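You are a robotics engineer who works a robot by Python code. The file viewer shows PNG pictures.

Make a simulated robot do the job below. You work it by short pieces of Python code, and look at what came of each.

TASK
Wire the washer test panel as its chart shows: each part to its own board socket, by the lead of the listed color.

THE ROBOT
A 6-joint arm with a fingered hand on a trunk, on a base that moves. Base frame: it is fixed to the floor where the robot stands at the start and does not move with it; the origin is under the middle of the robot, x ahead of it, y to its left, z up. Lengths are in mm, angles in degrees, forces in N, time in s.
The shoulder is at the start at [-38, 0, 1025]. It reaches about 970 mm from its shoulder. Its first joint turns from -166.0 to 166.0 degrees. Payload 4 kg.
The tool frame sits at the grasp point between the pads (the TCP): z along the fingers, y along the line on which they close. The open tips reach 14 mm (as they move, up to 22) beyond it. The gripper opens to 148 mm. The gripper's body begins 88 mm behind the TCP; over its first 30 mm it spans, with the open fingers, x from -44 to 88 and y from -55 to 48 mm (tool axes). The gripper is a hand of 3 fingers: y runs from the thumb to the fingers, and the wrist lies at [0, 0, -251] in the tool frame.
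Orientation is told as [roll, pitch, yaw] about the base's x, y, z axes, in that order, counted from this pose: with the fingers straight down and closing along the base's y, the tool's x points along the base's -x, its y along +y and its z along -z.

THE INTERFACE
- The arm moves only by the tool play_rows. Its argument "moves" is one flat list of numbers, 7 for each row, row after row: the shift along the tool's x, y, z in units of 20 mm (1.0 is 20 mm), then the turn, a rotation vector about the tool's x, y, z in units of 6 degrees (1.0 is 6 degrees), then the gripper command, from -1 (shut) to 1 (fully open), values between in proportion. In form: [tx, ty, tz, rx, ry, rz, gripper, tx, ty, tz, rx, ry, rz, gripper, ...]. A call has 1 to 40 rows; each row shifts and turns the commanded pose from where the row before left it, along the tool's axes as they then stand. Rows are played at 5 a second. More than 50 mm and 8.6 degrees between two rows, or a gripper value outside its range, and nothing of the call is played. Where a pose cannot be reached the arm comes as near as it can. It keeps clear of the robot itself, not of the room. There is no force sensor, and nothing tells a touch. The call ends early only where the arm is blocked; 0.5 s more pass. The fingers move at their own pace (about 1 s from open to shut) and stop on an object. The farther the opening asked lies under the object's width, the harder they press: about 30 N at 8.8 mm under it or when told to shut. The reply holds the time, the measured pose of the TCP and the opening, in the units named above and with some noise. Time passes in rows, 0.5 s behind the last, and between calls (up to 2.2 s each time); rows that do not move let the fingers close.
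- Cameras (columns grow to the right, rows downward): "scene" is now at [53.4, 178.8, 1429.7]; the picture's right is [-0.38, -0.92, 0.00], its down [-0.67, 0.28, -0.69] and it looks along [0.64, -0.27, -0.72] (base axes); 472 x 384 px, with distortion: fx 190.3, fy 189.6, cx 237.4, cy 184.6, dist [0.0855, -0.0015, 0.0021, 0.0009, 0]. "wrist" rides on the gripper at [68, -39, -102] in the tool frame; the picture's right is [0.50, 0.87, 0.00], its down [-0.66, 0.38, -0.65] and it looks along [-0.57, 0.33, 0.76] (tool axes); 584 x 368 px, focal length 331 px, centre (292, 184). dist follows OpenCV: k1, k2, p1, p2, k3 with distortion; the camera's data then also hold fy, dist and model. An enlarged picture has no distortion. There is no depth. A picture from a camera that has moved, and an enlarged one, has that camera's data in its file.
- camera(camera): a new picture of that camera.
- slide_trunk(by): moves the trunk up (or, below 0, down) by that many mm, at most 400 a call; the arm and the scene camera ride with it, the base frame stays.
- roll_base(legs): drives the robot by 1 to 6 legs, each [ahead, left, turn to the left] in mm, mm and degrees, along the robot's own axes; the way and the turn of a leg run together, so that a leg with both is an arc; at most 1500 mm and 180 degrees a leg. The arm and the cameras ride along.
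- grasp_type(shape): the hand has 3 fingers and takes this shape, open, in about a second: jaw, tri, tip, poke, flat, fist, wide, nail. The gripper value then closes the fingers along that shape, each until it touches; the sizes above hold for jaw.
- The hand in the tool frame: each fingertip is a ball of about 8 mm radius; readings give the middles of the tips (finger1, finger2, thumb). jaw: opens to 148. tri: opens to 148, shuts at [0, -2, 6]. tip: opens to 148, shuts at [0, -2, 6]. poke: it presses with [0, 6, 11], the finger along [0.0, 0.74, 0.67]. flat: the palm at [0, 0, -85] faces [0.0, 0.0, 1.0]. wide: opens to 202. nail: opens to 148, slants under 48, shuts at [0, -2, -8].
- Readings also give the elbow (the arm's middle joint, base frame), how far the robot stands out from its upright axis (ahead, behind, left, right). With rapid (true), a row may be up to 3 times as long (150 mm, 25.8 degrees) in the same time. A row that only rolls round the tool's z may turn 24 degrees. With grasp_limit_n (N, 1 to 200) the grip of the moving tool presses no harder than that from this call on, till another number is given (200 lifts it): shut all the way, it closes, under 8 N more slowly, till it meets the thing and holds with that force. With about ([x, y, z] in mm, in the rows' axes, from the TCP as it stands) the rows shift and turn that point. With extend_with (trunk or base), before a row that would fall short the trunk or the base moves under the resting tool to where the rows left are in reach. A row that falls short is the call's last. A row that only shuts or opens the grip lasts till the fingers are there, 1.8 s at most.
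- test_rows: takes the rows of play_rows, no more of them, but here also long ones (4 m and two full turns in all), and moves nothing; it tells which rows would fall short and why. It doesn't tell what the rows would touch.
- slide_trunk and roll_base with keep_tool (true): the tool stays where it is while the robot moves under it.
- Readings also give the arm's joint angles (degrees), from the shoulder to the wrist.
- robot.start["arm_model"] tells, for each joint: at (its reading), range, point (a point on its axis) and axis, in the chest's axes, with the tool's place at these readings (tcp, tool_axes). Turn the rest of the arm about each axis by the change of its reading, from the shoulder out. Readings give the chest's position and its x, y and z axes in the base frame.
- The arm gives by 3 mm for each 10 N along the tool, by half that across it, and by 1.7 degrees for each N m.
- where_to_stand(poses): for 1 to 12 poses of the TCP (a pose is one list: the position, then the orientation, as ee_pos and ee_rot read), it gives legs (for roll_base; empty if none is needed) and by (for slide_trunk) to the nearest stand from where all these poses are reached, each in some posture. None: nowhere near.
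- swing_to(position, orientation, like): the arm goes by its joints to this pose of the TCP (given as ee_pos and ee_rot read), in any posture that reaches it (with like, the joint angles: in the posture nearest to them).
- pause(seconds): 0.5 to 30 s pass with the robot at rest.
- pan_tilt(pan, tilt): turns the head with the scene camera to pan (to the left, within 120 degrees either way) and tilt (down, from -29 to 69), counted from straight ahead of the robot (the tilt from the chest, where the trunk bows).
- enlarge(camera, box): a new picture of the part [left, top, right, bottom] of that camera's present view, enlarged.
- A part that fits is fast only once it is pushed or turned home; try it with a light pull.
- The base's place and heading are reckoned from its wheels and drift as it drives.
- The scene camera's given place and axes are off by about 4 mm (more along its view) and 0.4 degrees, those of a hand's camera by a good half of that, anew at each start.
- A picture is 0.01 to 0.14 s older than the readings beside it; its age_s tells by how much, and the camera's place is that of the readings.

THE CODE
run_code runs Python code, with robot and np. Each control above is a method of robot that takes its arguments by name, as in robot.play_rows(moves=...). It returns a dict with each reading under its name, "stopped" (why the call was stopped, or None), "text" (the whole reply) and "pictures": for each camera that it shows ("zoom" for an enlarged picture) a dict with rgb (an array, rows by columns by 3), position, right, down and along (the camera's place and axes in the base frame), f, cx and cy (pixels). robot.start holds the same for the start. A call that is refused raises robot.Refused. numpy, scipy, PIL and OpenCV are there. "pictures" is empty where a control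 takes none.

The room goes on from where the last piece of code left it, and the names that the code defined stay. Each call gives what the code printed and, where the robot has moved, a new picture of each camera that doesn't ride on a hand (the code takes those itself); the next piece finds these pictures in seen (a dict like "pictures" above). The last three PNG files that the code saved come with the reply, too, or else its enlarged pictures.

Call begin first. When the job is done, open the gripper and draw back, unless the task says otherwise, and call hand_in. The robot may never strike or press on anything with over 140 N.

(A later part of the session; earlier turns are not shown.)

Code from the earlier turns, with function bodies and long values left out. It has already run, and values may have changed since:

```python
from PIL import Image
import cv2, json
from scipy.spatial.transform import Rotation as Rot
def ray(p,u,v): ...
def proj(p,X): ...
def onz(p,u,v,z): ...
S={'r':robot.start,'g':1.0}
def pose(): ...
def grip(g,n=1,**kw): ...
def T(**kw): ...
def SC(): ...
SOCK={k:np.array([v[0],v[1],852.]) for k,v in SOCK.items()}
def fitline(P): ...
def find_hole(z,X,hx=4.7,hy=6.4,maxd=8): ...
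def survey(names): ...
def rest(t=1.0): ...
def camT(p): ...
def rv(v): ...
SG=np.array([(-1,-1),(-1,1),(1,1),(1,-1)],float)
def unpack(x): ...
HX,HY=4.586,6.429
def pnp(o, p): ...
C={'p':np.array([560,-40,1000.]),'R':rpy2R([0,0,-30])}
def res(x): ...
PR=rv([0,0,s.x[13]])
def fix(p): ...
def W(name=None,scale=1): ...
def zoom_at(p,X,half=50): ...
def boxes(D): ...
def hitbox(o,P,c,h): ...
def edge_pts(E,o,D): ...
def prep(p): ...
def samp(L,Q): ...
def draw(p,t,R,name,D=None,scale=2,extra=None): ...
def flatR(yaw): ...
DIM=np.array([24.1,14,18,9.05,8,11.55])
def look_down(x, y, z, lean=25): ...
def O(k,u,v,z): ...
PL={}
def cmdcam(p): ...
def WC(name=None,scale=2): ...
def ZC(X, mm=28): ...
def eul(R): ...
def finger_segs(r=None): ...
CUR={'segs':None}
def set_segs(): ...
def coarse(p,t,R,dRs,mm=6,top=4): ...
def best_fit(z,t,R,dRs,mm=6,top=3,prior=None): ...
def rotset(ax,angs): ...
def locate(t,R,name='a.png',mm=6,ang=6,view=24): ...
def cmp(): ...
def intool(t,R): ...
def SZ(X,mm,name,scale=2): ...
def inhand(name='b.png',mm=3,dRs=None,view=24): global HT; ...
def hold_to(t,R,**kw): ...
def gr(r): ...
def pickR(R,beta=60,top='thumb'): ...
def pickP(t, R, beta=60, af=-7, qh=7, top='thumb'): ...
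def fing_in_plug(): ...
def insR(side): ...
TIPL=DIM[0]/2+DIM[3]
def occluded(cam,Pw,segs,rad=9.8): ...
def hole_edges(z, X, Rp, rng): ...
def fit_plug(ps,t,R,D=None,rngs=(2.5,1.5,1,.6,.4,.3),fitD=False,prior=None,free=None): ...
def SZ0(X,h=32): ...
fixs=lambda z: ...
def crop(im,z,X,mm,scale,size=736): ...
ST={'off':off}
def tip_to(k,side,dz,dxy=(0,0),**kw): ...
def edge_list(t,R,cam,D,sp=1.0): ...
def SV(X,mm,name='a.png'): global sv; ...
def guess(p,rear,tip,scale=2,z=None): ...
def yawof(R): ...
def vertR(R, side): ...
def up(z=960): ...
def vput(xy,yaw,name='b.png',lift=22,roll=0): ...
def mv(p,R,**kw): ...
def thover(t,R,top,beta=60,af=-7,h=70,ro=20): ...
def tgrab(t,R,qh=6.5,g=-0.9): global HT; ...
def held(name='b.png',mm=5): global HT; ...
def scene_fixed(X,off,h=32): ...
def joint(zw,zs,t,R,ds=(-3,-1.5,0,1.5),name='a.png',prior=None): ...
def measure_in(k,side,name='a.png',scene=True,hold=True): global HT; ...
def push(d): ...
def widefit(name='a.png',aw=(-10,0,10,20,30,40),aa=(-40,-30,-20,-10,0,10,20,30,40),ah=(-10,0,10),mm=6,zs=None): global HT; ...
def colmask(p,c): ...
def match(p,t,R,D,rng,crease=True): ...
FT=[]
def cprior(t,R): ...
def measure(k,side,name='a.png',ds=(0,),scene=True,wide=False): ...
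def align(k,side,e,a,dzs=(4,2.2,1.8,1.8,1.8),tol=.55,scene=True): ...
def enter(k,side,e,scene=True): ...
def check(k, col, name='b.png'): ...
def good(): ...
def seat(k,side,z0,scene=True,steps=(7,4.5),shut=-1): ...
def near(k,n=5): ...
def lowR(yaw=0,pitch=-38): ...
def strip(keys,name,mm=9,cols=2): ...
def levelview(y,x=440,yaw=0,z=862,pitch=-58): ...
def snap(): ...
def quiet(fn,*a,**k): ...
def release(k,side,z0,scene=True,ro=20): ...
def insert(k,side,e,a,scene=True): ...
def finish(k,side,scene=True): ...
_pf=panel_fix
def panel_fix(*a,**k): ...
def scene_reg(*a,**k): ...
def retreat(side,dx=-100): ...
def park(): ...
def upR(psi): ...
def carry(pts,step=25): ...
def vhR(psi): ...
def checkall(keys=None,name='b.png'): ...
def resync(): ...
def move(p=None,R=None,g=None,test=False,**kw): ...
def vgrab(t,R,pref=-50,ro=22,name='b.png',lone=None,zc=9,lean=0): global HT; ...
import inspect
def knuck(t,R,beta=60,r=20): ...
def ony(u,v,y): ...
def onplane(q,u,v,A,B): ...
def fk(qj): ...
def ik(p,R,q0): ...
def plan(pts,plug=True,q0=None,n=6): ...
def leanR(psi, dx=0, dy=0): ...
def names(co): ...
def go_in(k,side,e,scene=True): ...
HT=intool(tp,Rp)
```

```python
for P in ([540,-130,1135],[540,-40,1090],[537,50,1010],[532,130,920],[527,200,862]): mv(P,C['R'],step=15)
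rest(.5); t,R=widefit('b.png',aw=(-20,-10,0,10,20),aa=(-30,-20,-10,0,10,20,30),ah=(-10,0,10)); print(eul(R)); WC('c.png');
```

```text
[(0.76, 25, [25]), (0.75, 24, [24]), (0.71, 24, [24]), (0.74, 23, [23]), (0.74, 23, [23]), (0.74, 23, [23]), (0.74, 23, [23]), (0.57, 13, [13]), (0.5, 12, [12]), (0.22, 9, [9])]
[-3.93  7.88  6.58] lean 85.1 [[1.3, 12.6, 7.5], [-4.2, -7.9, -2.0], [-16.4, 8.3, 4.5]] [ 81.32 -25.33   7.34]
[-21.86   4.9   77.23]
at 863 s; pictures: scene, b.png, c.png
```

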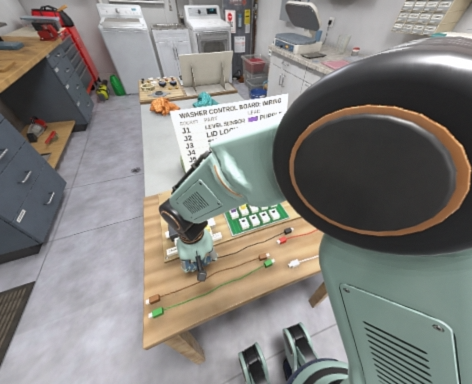

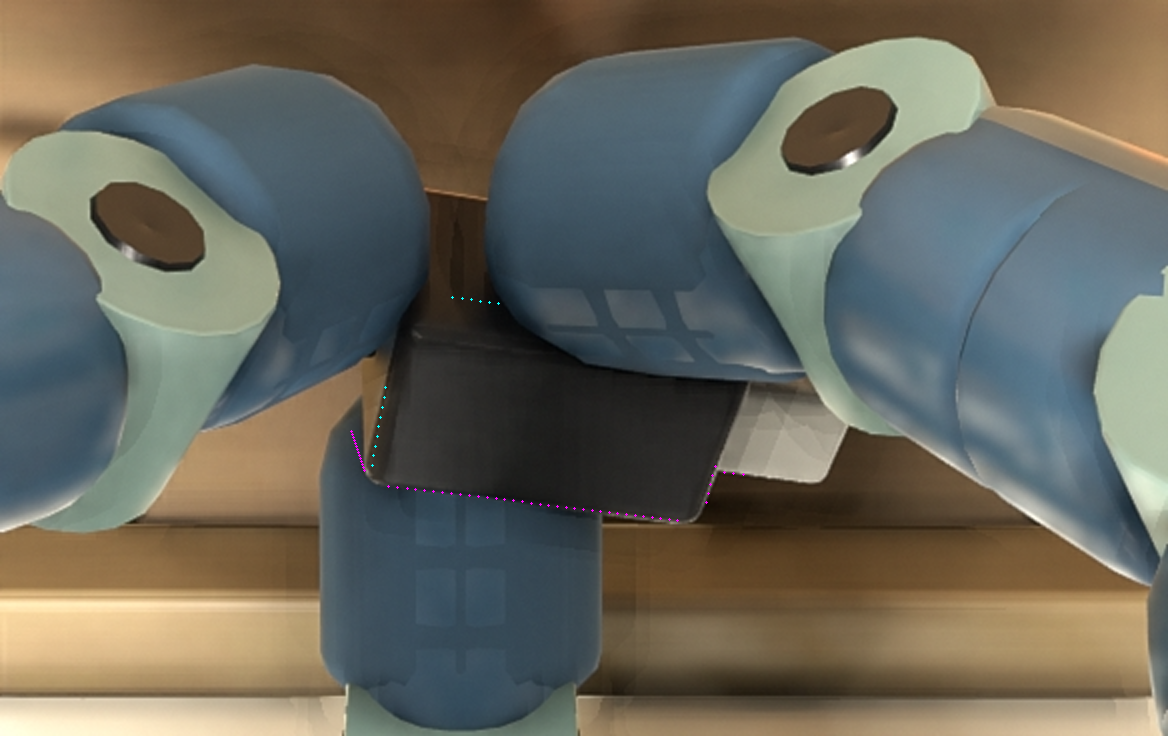

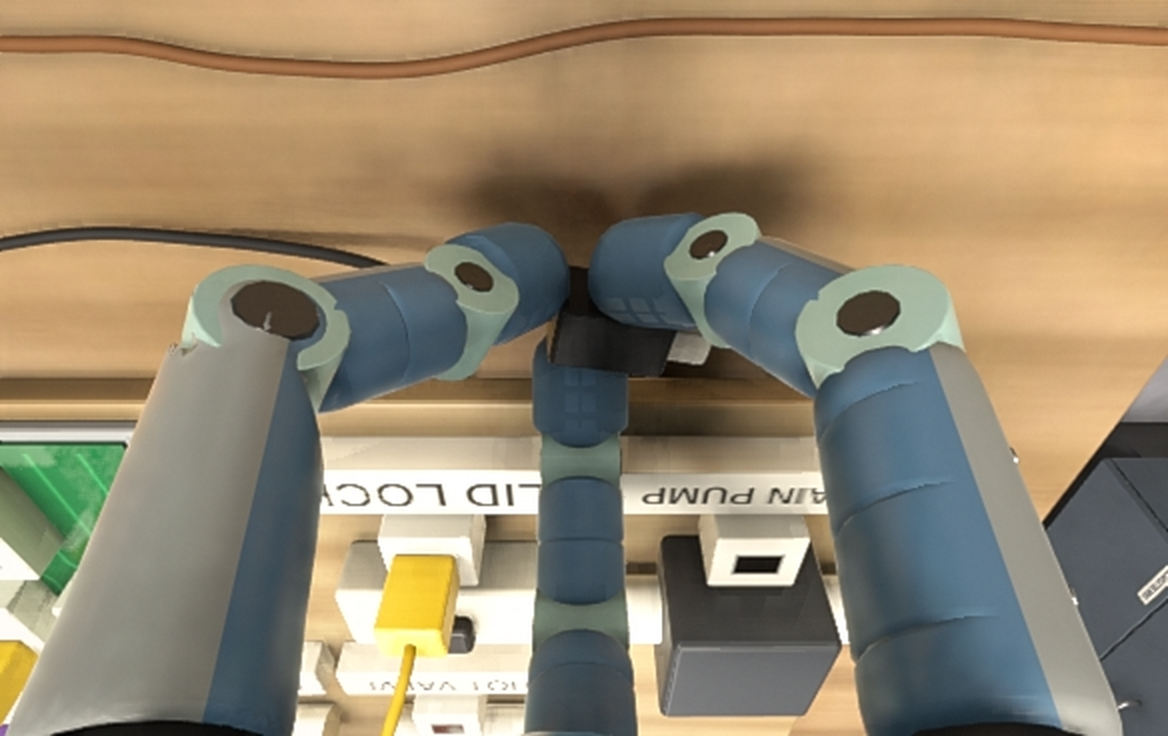

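```python
mv([523,203,848],rv([0,0,np.radians(4)])@C['R'],step=8); mv([523,203,837],C['R'],step=4); rest(.5)
grip(gr(23),grasp_limit_n=200); move(C['p']+[0,0,45],step=15); rest(.5)
t,R=locate(np.array([529,206,829.]),flatR(83),'b.png',mm=9,ang=15); w1=WC('c.png')
```

```text
plug [529.72 206.15 832.4 ] [-0.75  8.87 86.23] (0.33, 27, [27])
at 868 s; pictures: scene, b.png, c.png
```

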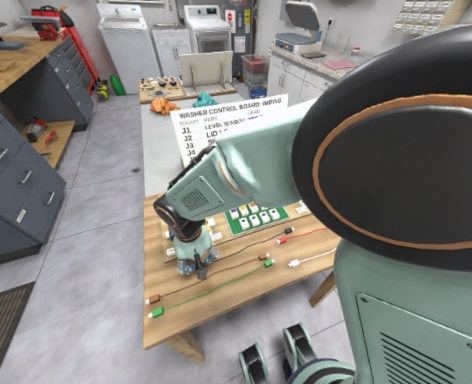

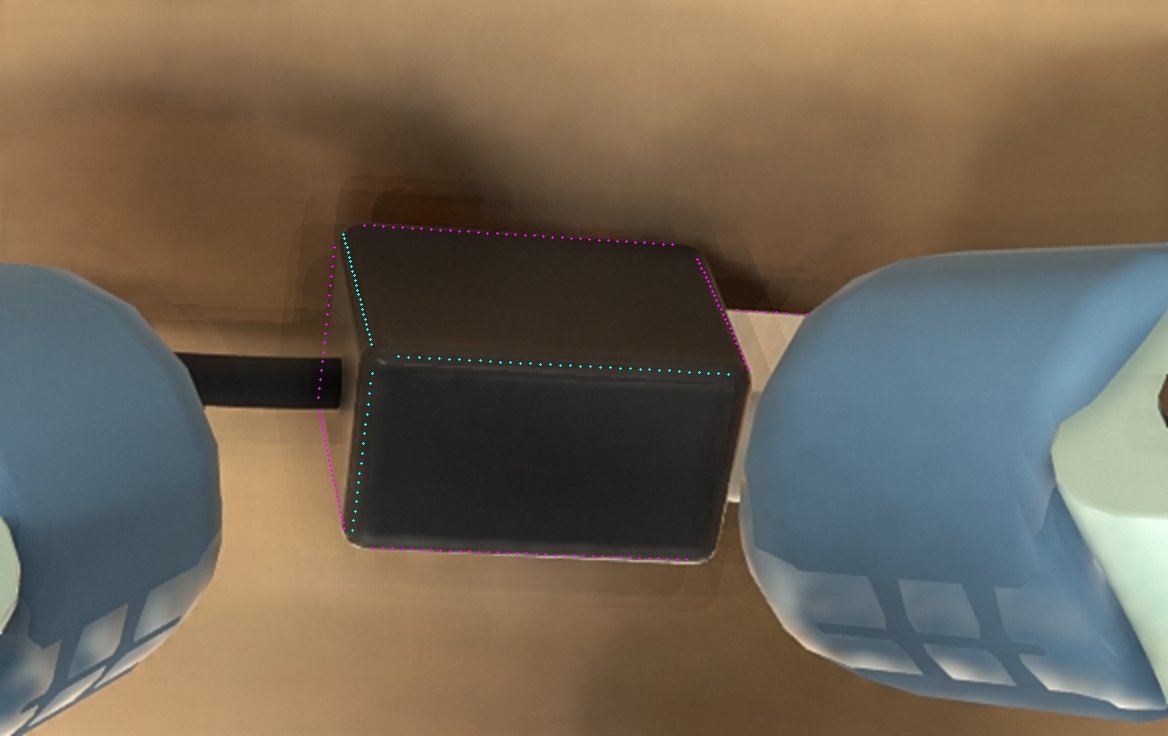

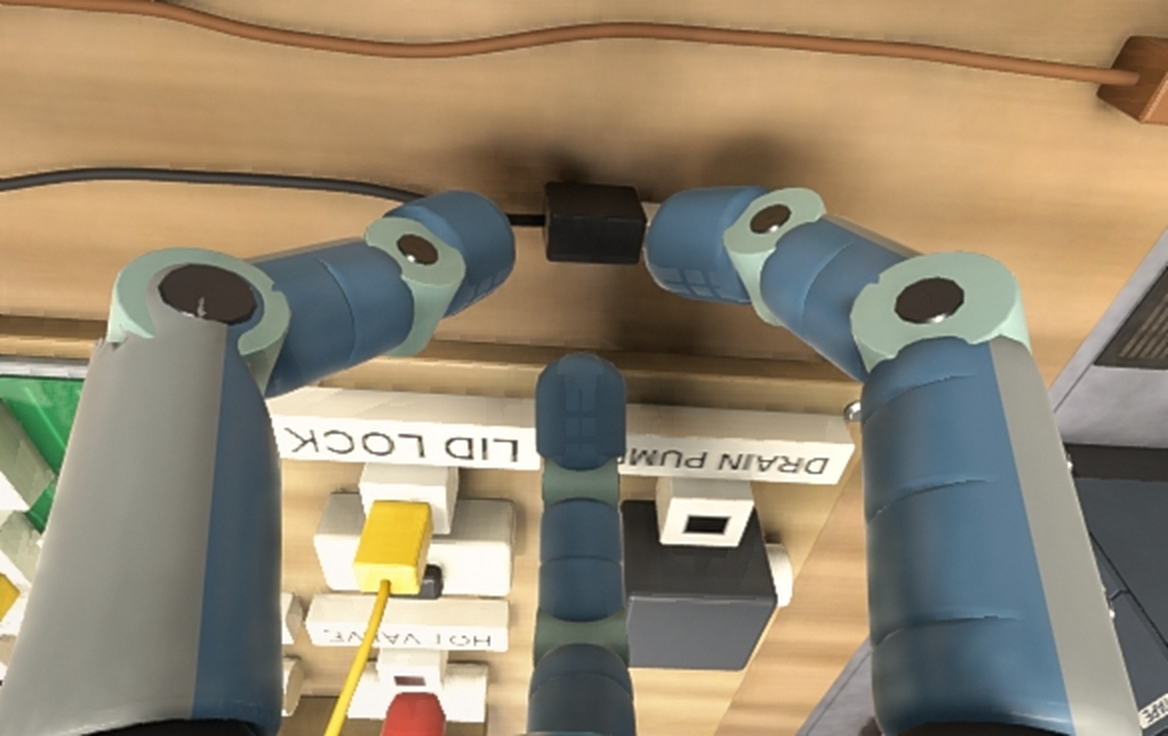

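```python
print(DIM,HX,HY)
Rr=flatR(86)@rv([np.pi/2,0,0])
t,R=locate(np.array([529,206,827.]),Rr,'b.png',mm=5,ang=6)
```

```text
[24.1  14.   18.    9.05  8.   11.55] 4.586 6.429
plug [533.08 205.95 826.74] [75.09  9.97 85.61] (0.29, 26, [26])
at 868 s; pictures: b.png
```

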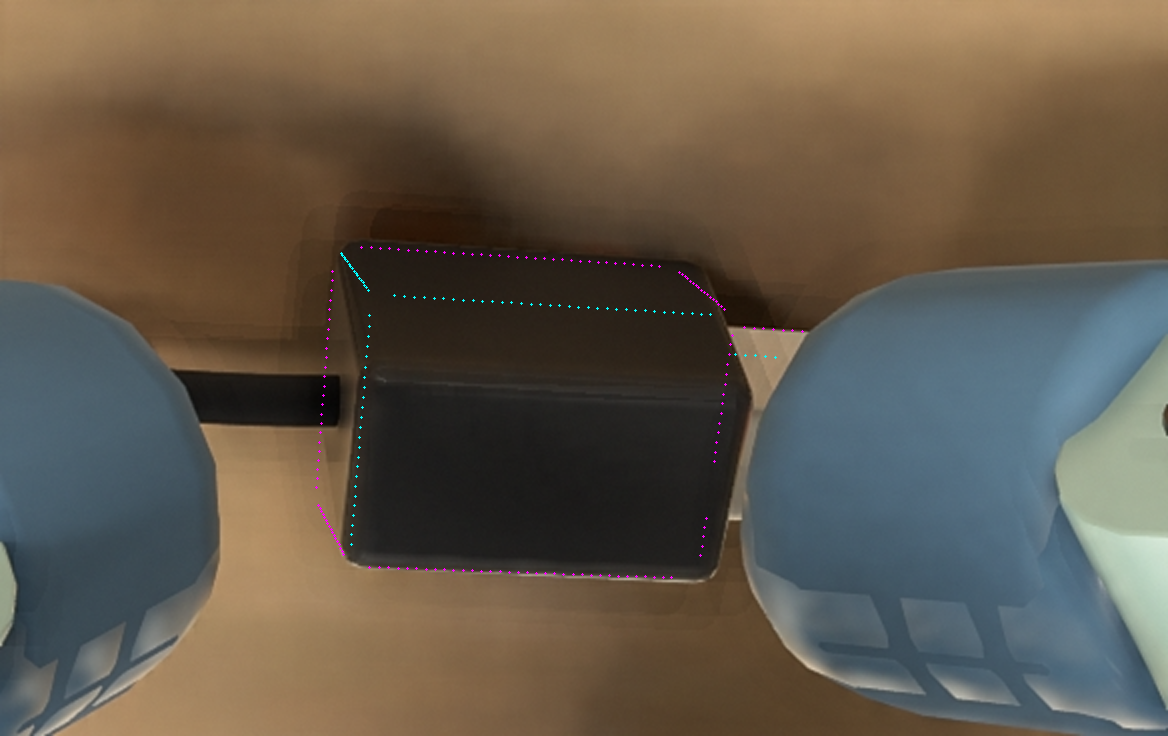

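```python
_cm=colmask
def colmask(p,c):
    if c!='black': return _cm(p,c)
    if 'cm_black' not in p:
        hsv=cv2.cvtColor(cv2.GaussianBlur(p['rgb'],(0,0),.8).astype(np.float32)/255,cv2.COLOR_RGB2HSV); h,s,v=hsv[...,0],hsv[...,1],hsv[...,2]
        p['cm_black']=((v<.5)&(s<.3))|(v<.1)|((v<.3)&(s<.55)&((h<70)|(h>330)))
    return p['cm_black']
t,R=locate(np.array([531,206,829.]),flatR(86),'b.png',mm=5,ang=3)
sv=SV([640,240,850],70,'a.png')
```

```text
plug [532.38 207.2  827.61] [ 4.45  8.61 86.33] (0.65, 53, [53])
at 868 s; pictures: b.png, a.png
```

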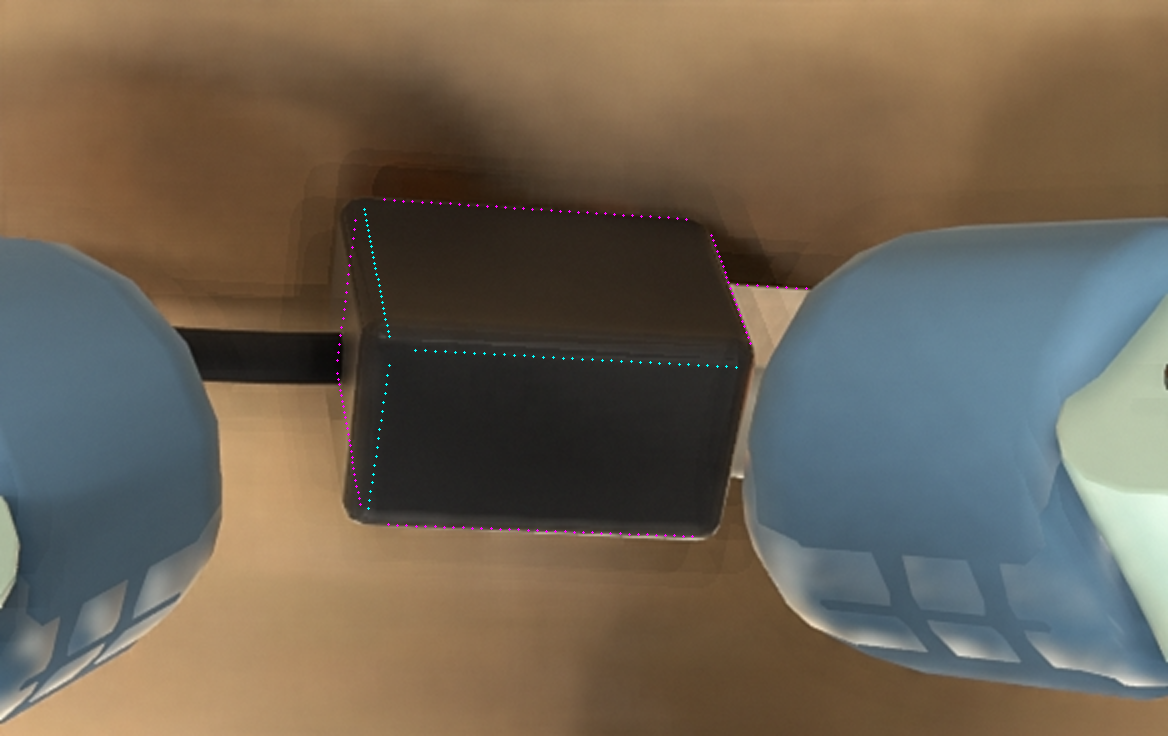

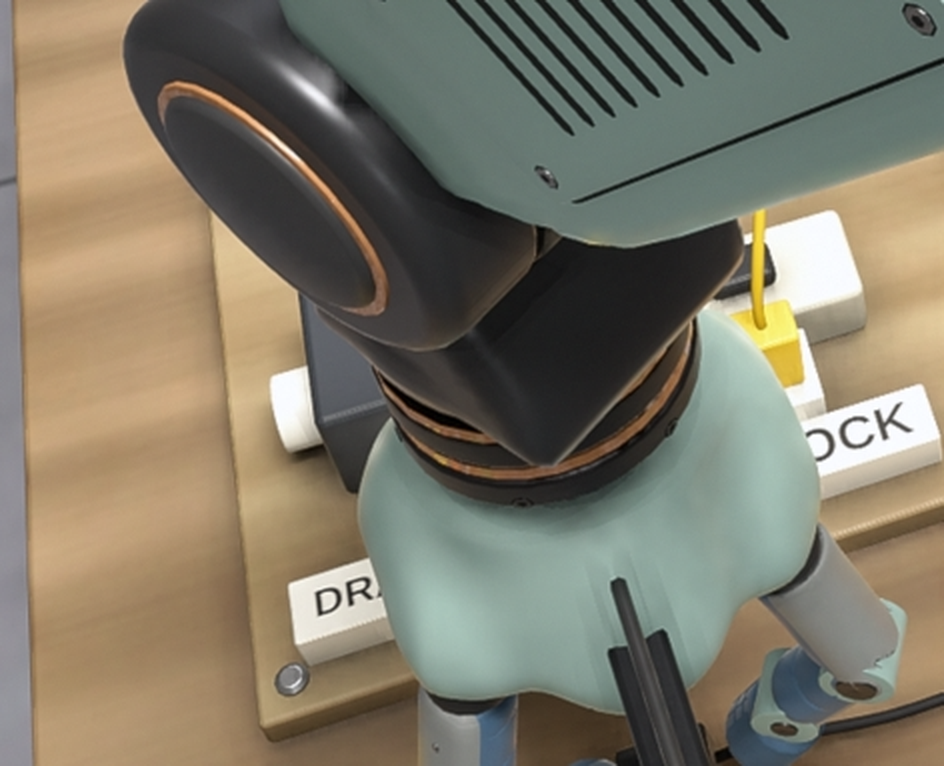

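```python
tB,RB=t.copy(),flatR(86.3)
c0=onz(w1,756/2,502/2,829.2); print(c0)
oo,dd=ray(w1,777/2,600/2); print(oo+dd*(c0[0]-oo[0])/dd[0])
oo,dd=ray(w1,745/2,668/2); print(oo+dd*(c0[1]-oo[1])/dd[1])
print(proj(w1,SOCK['drain'][None])*2)
```

```text
[644.46 278.65 829.2 ]
[644.46 277.65 869.69]
[694.02 278.65 869.84]
[[709.71 511.17]]
at 868 s; pictures: none, as the robot has not moved
```

```python
knuck(tB,RB,56)
up(950); mv([500,140,960],[0,0,-140])
t,R=thover(tB,RB,'thumb',beta=56,af=-9.5)
```

```text
[[549.0, 198.0, 825.0], [558.0, 179.0, 830.0], [575.0, 148.0, 838.0], [561.0, 111.0, 871.0]]
[[515.0, 200.0, 825.0], [503.0, 183.0, 830.0], [483.0, 154.0, 838.0], [492.0, 115.0, 871.0]]
plug [526.68 206.73 832.62] [-0.01  5.55 88.04] (0.85, 53, [53])
at 878 s; pictures: scene, a.png
```

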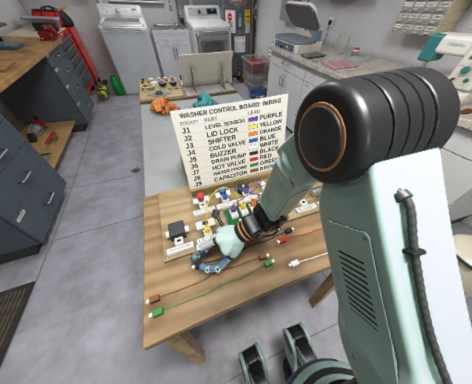

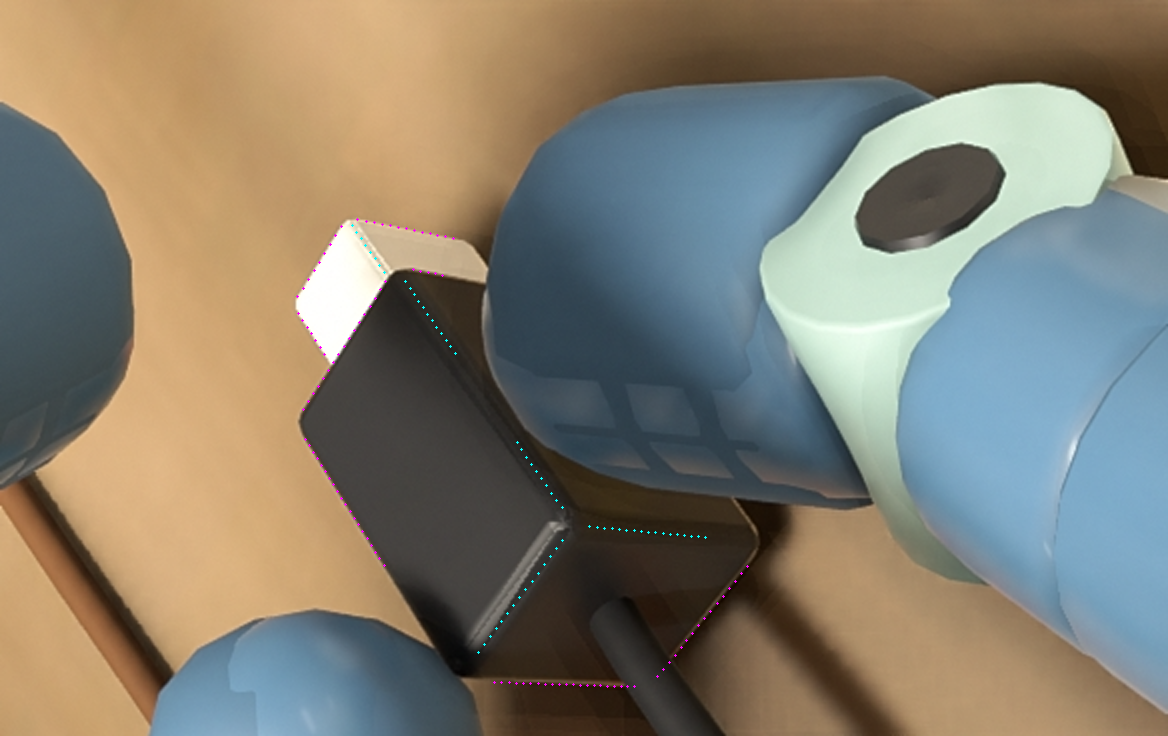

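```python
r=tgrab(t,R,g=-0.91,qh=6); print(r is not None and good())
```

```text
plug [526.59 207.24 833.75] [ 0.16  5.64 88.62] (0.9, 75, [75])
plug [527.38 208.29 833.1 ] [ 0.13  5.58 88.53] (0.91, 67, [67])
open [[-11.7, -16.6, -1.6], [-11.0, 17.6, -2.2], [2.7, 1.3, 23.0]]
held [ 0.18  1.63 11.74] lean 23.9 [[-8.5, -11.5, 0.1], [-8.0, 10.8, -0.7], [-2.8, -0.8, 13.6]] 14.2
True
at 883 s; pictures: scene, a.png, b.png
```

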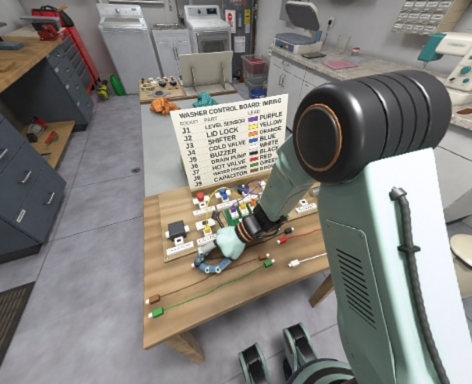

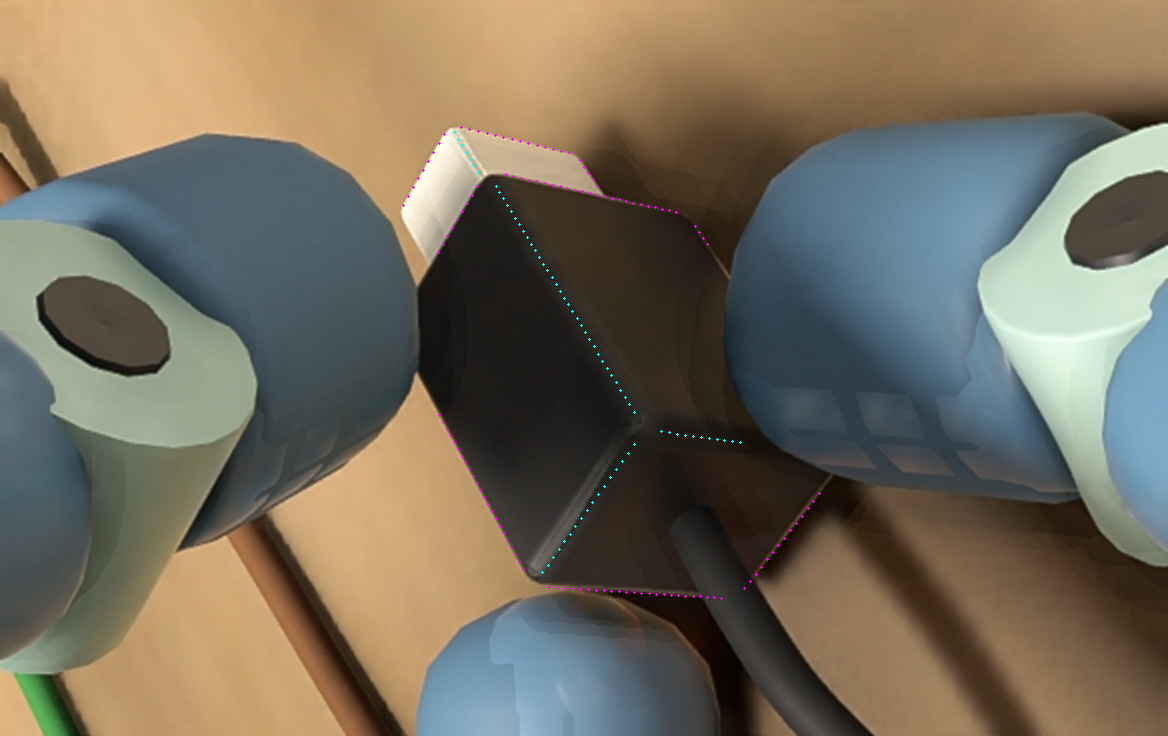

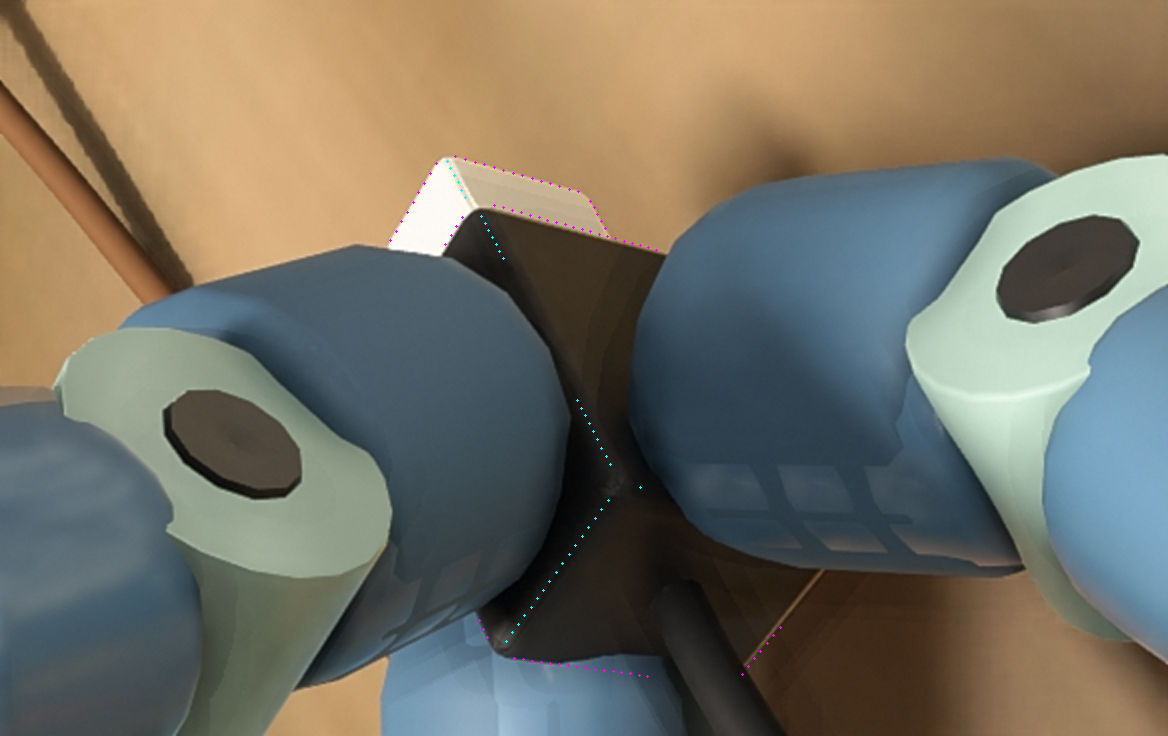

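```python
Rk=C['R']@HT[1]; ST['off']=np.array([0,0,1.]); FT.clear(); ST['pw']=3
carry([([530,225,880],Rk),([540,275,905],vhR(90)),([575,270,915],90),([615,255,910],90)],step=20)
tip_to('drain',1,9,step=10); rest(.5)
e,a=quiet(measure,'drain',1,wide=True); print(e,a,ST['off'],ST['q']); WC('b.png');
```

```text
off [ 1.1  1.1 -1. ] {'J8': 0, 'J9': 15} TIP [-0.03 -1.61 12.98] TILT [-1.12 -1.07  0.16] fingers [[-7.2, -11.1, -0.4], [-6.1, 11.2, -1.1], [-1.7, 1.1, 14.1]] w 13.4
   q (0.31, 29, [29, 0])
[-0.03 -1.61 12.98] [-1.12 -1.07  0.16] [ 1.09  1.13 -1.03] (0.31, 29, [29, 0])
at 890 s; pictures: scene, a.png, b.png
```

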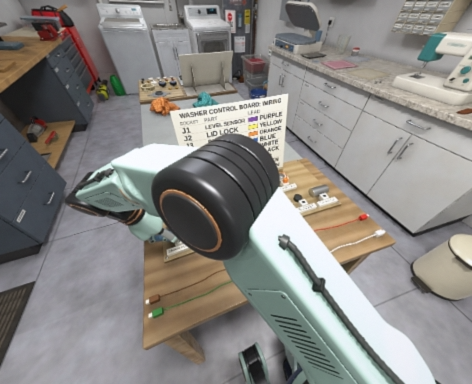

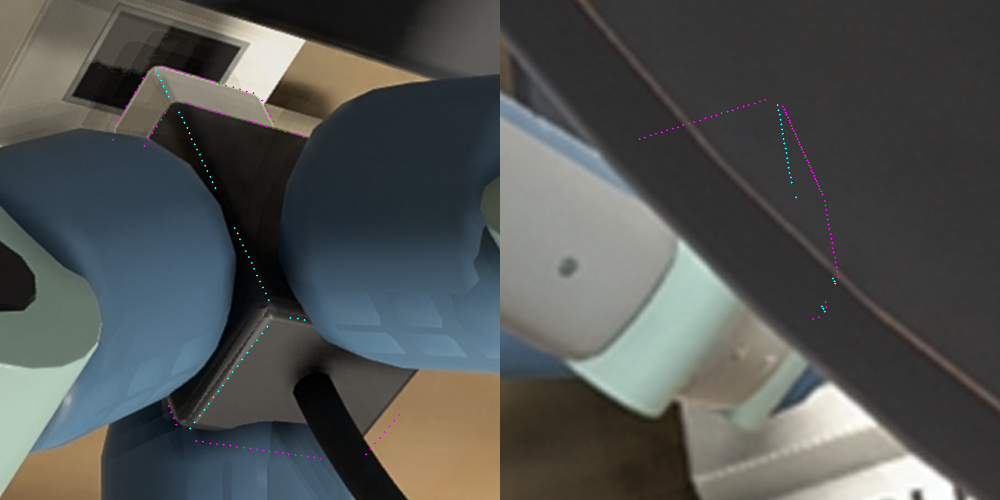

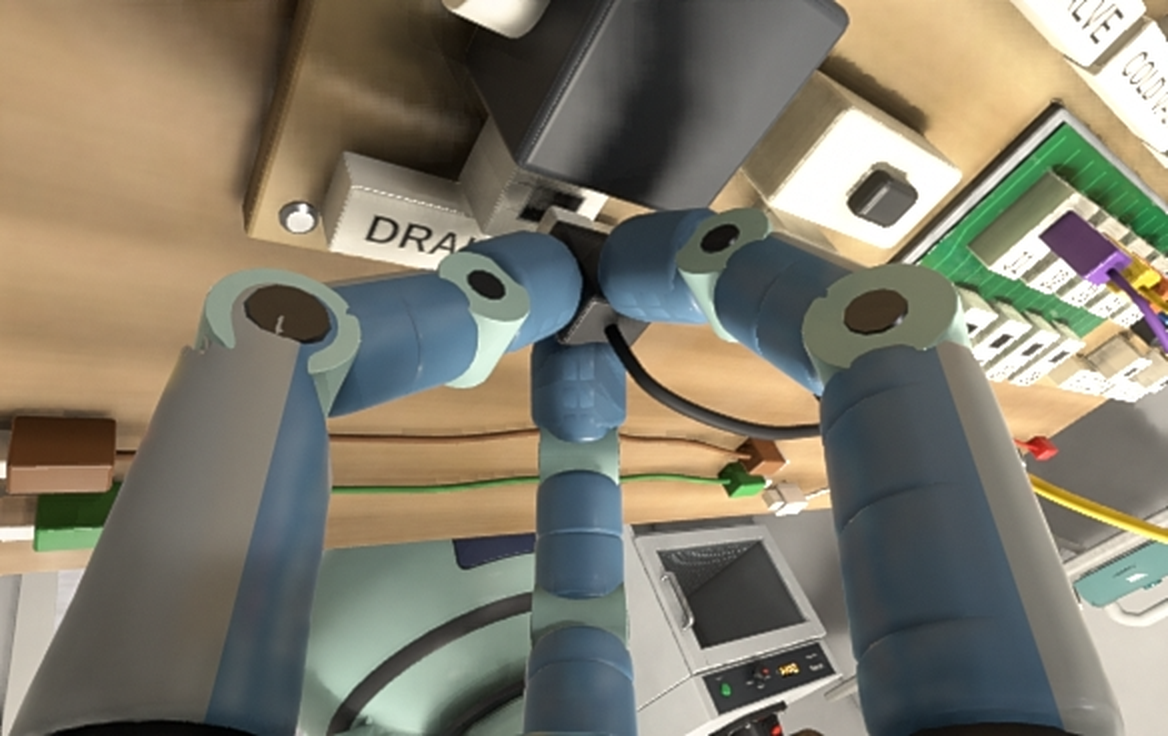

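```python
print(near('drain',7))
```

```text
['drain', 'hot', 'J6', 'J7', 'J8', 'J9', 'J5']
at 890 s; pictures: none, as the robot has not moved
```

```python
ST['off']=np.array([.3,0,2.3]); set_segs()
pc=cmdcam({'f':331.4,'cx':292.,'cy':184.})
for k_ in near('drain',7):
    X=SOCK[k_]+ST['off']; print(k_,proj(pc,X).round(0),occluded(pc['position'],X[None],CUR['segs'],7))
zz=ZC(SOCK['drain']+ST['off'],14); im=zz['rgb'].copy()
X=SOCK['drain']+ST['off']
cv2.polylines(im,[(proj(zz,X+np.c_[SG*[HX,HY],np.zeros(4)]@PR.T)*16-8).astype(np.int32)],True,(255,0,255),1,cv2.LINE_AA,4)
Image.fromarray(cv2.resize(im,None,fx=2,fy=2,interpolation=cv2.INTER_CUBIC)).save('a.png')
print(len(hole_edges(zz,X,PR,3)[0]), zz['rgb'][120:250:20,200:400:20].mean(2).round(0))
```

```text
drain [272. 100.] [False]
hot [588. -54.] [False]
J6 [480. 164.] [False]
J7 [498. 169.] [False]
J8 [514. 173.] [False]
J9 [527. 177.] [False]
J5 [580. 145.] [False]
21 [[ 99. 101.  95. 102.  99.  96.  70.  46.  51.  48.]
 [106. 108. 117. 122. 125. 126. 126. 113.  99.  56.]
 [109. 116. 120.  98.  87.  88.  86. 123.  94. 133.]
 [129. 125.  91.  87.  88.  87.  48.  48.  25.  29.]
 [158. 156.  49.  82.  90.  55.  27.  26.  18.  44.]
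 [159. 118.  28.  27.  18. 132. 152. 163. 169.  40.]
 [149. 113.  26.  21.  16. 132. 114. 152. 154. 164.]]
at 890 s; pictures: a.png
```

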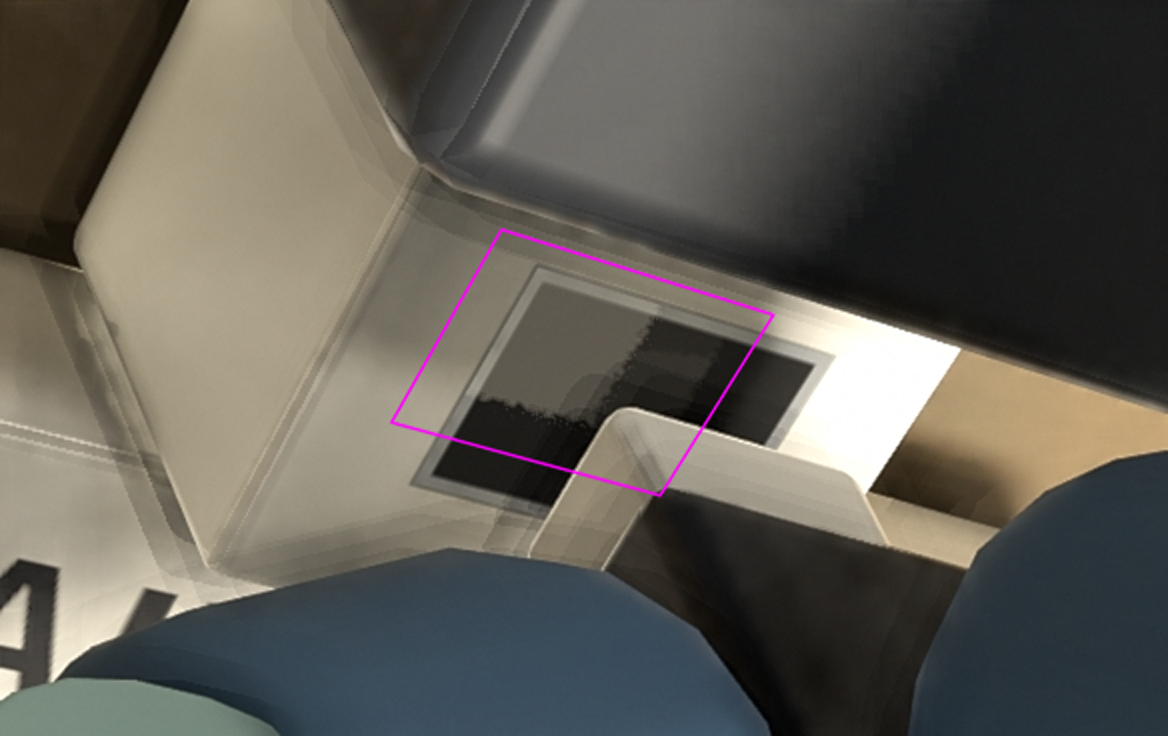

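```python
src=inspect.getsource(hole_edges).replace("sc=G*(Vi<0.42*Vo)*(Vo>90)","sc=G*(Vi<ST.get('dark',.42)*Vo)*(Vo>90)")
exec(src)
cen=onz(zz,(812+431)/4,(365+476)/4,SOCK['drain'][2]+2.3); off0=cen-SOCK['drain']; print(off0)
ST['dark']=.78
src=inspect.getsource(_pf).replace("def panel_fix(","def _pf(").replace("for rng in (4,3,1.5,.8,.4):","for rng in ST.get('rngs',(4,3,1.5,.8,.4)):"); exec(src)
for rg in ((4,3,1.5,.8,.4),(2,1.2,.8,.4)):
    ST['rngs']=rg
    print(_pf(near('drain',7),off0,name='a.png',ref='drain'))
```

```text
[-1.46 -2.83  2.3 ]
panel [-0.06 -1.26  4.54] [-0.08  0.07  0.1 ] {'drain': 35, 'J7': 19, 'J8': 56, 'J9': 55}
[-0.06 -1.26  4.54]
panel [-0.04 -1.23  4.59] [-0.07  0.07  0.1 ] {'drain': 36, 'J7': 19, 'J8': 56, 'J9': 55}
[-0.04 -1.23  4.59]
at 890 s; pictures: a.png
```

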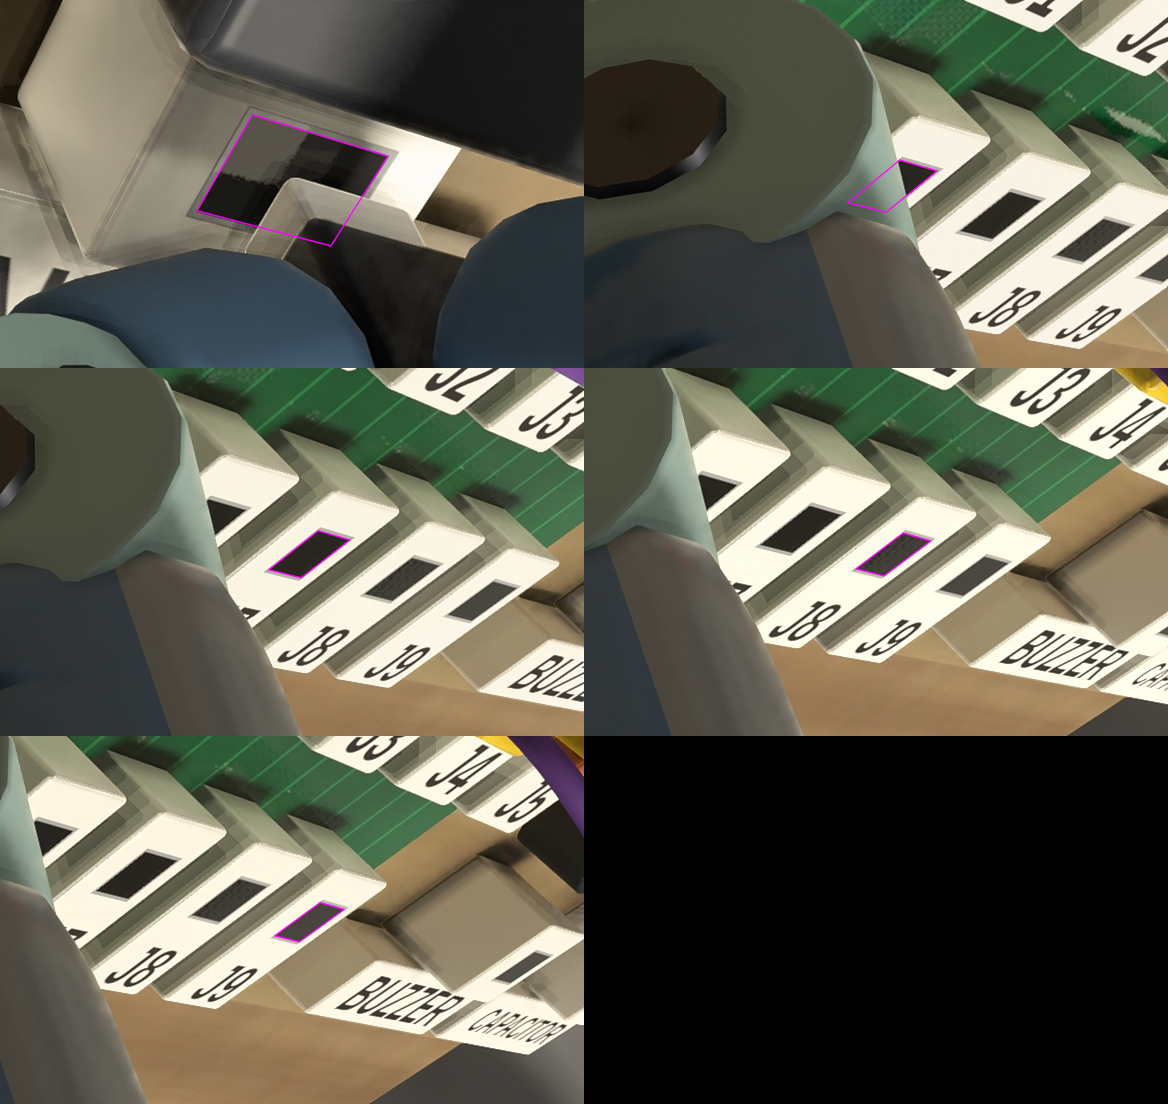

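```python
ST['off']=np.array([-.04,-1.23,4.59]); ST['rngs']=(2.5,1.5,.8,.4)
e,a=quiet(measure,'drain',1,wide=True,scene=False)
t=C['p']+C['R']@HT[0]; R=C['R']@HT[1]; zw=ZC(t+R[:,0]*4,22); draw(zw,t,R,'b.png');
```

```text
off [ 0.1 -1.1  4.8] {'drain': 36, 'J7': 19, 'J8': 54, 'J9': 55} TIP [0.94 0.53 7.08] TILT [-1.14 -1.07  0.15] fingers [[-7.3, -11.1, -0.3], [-6.1, 11.2, -1.1], [-1.7, 1.1, 14.2]] w 13.4
   q (0.59, 29, [29])
at 890 s; pictures: a.png, b.png
```

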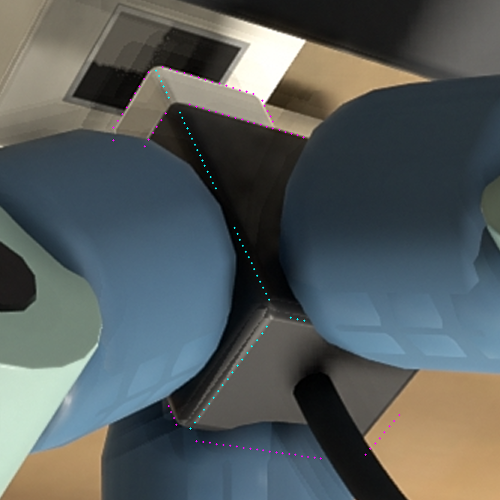

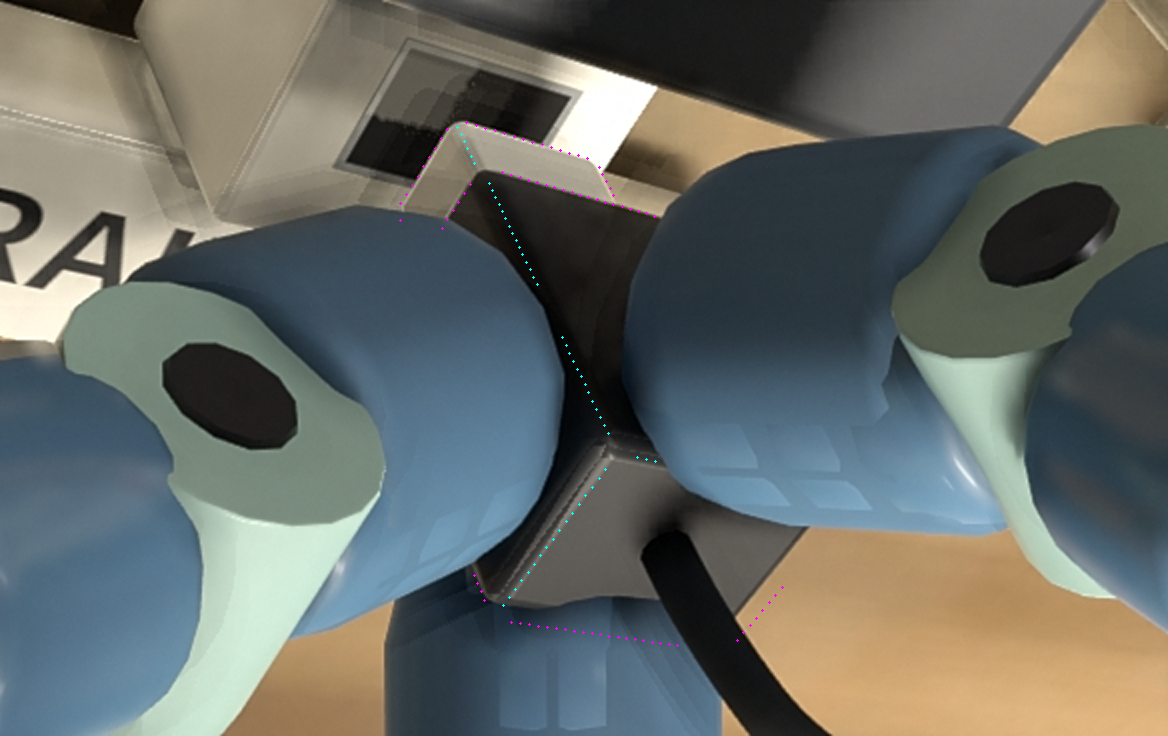

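```python
def refit(name='b.png',n=24,sd=(1.2,4),zs=None):
    global HT
    set_segs(); t=C['p']+C['R']@HT[0]; R=C['R']@HT[1]; zw=ZC(t+R[:,0]*4,22); res=[]; rg=np.random.default_rng(0)
    ry=(t-zw['position'])/np.linalg.norm(t-zw['position']); tip=t+R[:,0]*14
    for i in range(n):
        R1=rv(np.radians(rg.normal(0,sd[1],3)))@R if i else R; t1=tip-R1[:,0]*14+ry*rg.normal(0,sd[0])
        t1,R1,_,q=fit_plug([zw]+([zs] if zs else []),t1,R1,rngs=(2,1.5,1,.6,.4,.3),prior=cprior); res.append((q[2][0]+.5*sum(q[2][1:])-(cprior(t1,R1)**2).sum()*.3,t1,R1,q))
    res.sort(key=lambda a:-a[0])
    for r_ in res[:6]: print(round(r_[0],1),r_[3],(r_[1]+r_[2][:,0]*TIPL-t-R[:,0]*TIPL).round(2),np.degrees(Rot.from_matrix(r_[2]@R.T).as_rotvec()).round(1))
    _,t,R,q=res[0]; HT=intool(t,R); draw(zw,t,R,name); print(fing_in_plug()); return t,R
t,R=refit()
```

```text
24.9 (0.52, 25, [25]) [-0.73 -1.1  -1.15] [-3.1  1.2 -0.2]
24.9 (0.52, 25, [25]) [-0.73 -1.1  -1.15] [-3.1  1.2 -0.2]
24.9 (0.52, 25, [25]) [-0.73 -1.1  -1.15] [-3.1  1.2 -0.2]
24.9 (0.52, 25, [25]) [-0.73 -1.1  -1.15] [-3.1  1.2 -0.2]
24.9 (0.52, 25, [25]) [-0.73 -1.1  -1.15] [-3.1  1.2 -0.2]
24.9 (0.52, 25, [25]) [-0.73 -1.1  -1.15] [-3.1  1.2 -0.2]
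[[-8.7, -11.2, -0.9], [-7.0, 11.1, -1.6], [-3.7, 0.9, 13.9]]
at 890 s; pictures: b.png
```

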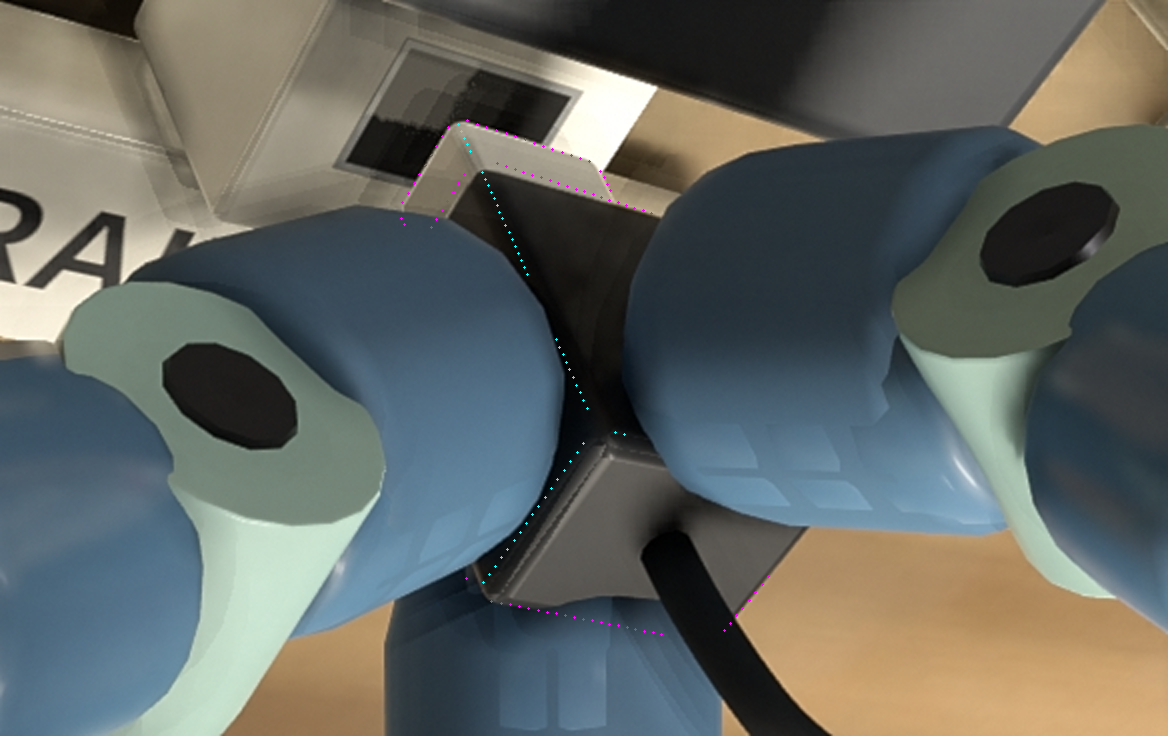

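```python
print(S['r']['fingertips'],S['r']['gripper_width'])
set_segs(); t=C['p']+C['R']@HT[0]; R=C['R']@HT[1]; zw=ZC(t+R[:,0]*4,22); res_=[]; rg=np.random.default_rng(1)
ry=(t-zw['position'])/np.linalg.norm(t-zw['position']); tip=t+R[:,0]*14
for i in range(40):
    R1=rv(np.radians(rg.normal(0,6,3)))@R; t1=tip-R1[:,0]*14+ry*rg.normal(1,3)
    t1,R1,_,q_=fit_plug([zw],t1,R1,rngs=(2,1.5,1,.6,.4,.3)); res_.append((q_[2][0],t1,R1,q_))
res_.sort(key=lambda a:-a[0]); last=None
for r_ in res_[:25]:
    s_=(r_[3],(r_[1]+r_[2][:,0]*TIPL-t-R[:,0]*TIPL).round(1).tolist(),np.degrees(Rot.from_matrix(r_[2]@R.T).as_rotvec()).round(0).tolist())
    if s_!=last: print(s_,((C['p']+np.array(S['r']['fingertips'])@C['R'].T-r_[1])@r_[2]).round(1).tolist())
    last=s_
draw(zw,res_[0][1],res_[0][2],'b.png');
```

```text
[[11.8, 5.8, 3.3], [-10.5, 5.7, 5.0], [-0.2, -9.9, 3.0]] 13.4
((0.86, 36, [36]), [-1.3, -1.5, -2.4], [4.0, -1.0, -0.0]) [[-10.8, -13.4, 2.5], [-9.7, 9.0, 1.5], [-5.2, -1.0, 16.9]]
((0.84, 36, [36]), [-1.3, -1.5, -2.4], [3.0, -1.0, -0.0]) [[-10.8, -13.4, 2.5], [-9.7, 9.0, 1.5], [-5.2, -1.0, 16.8]]
((0.86, 36, [36]), [-1.3, -1.5, -2.4], [4.0, -1.0, -0.0]) [[-10.8, -13.4, 2.5], [-9.7, 9.0, 1.5], [-5.2, -1.0, 16.9]]
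at 890 s; pictures: b.png
```

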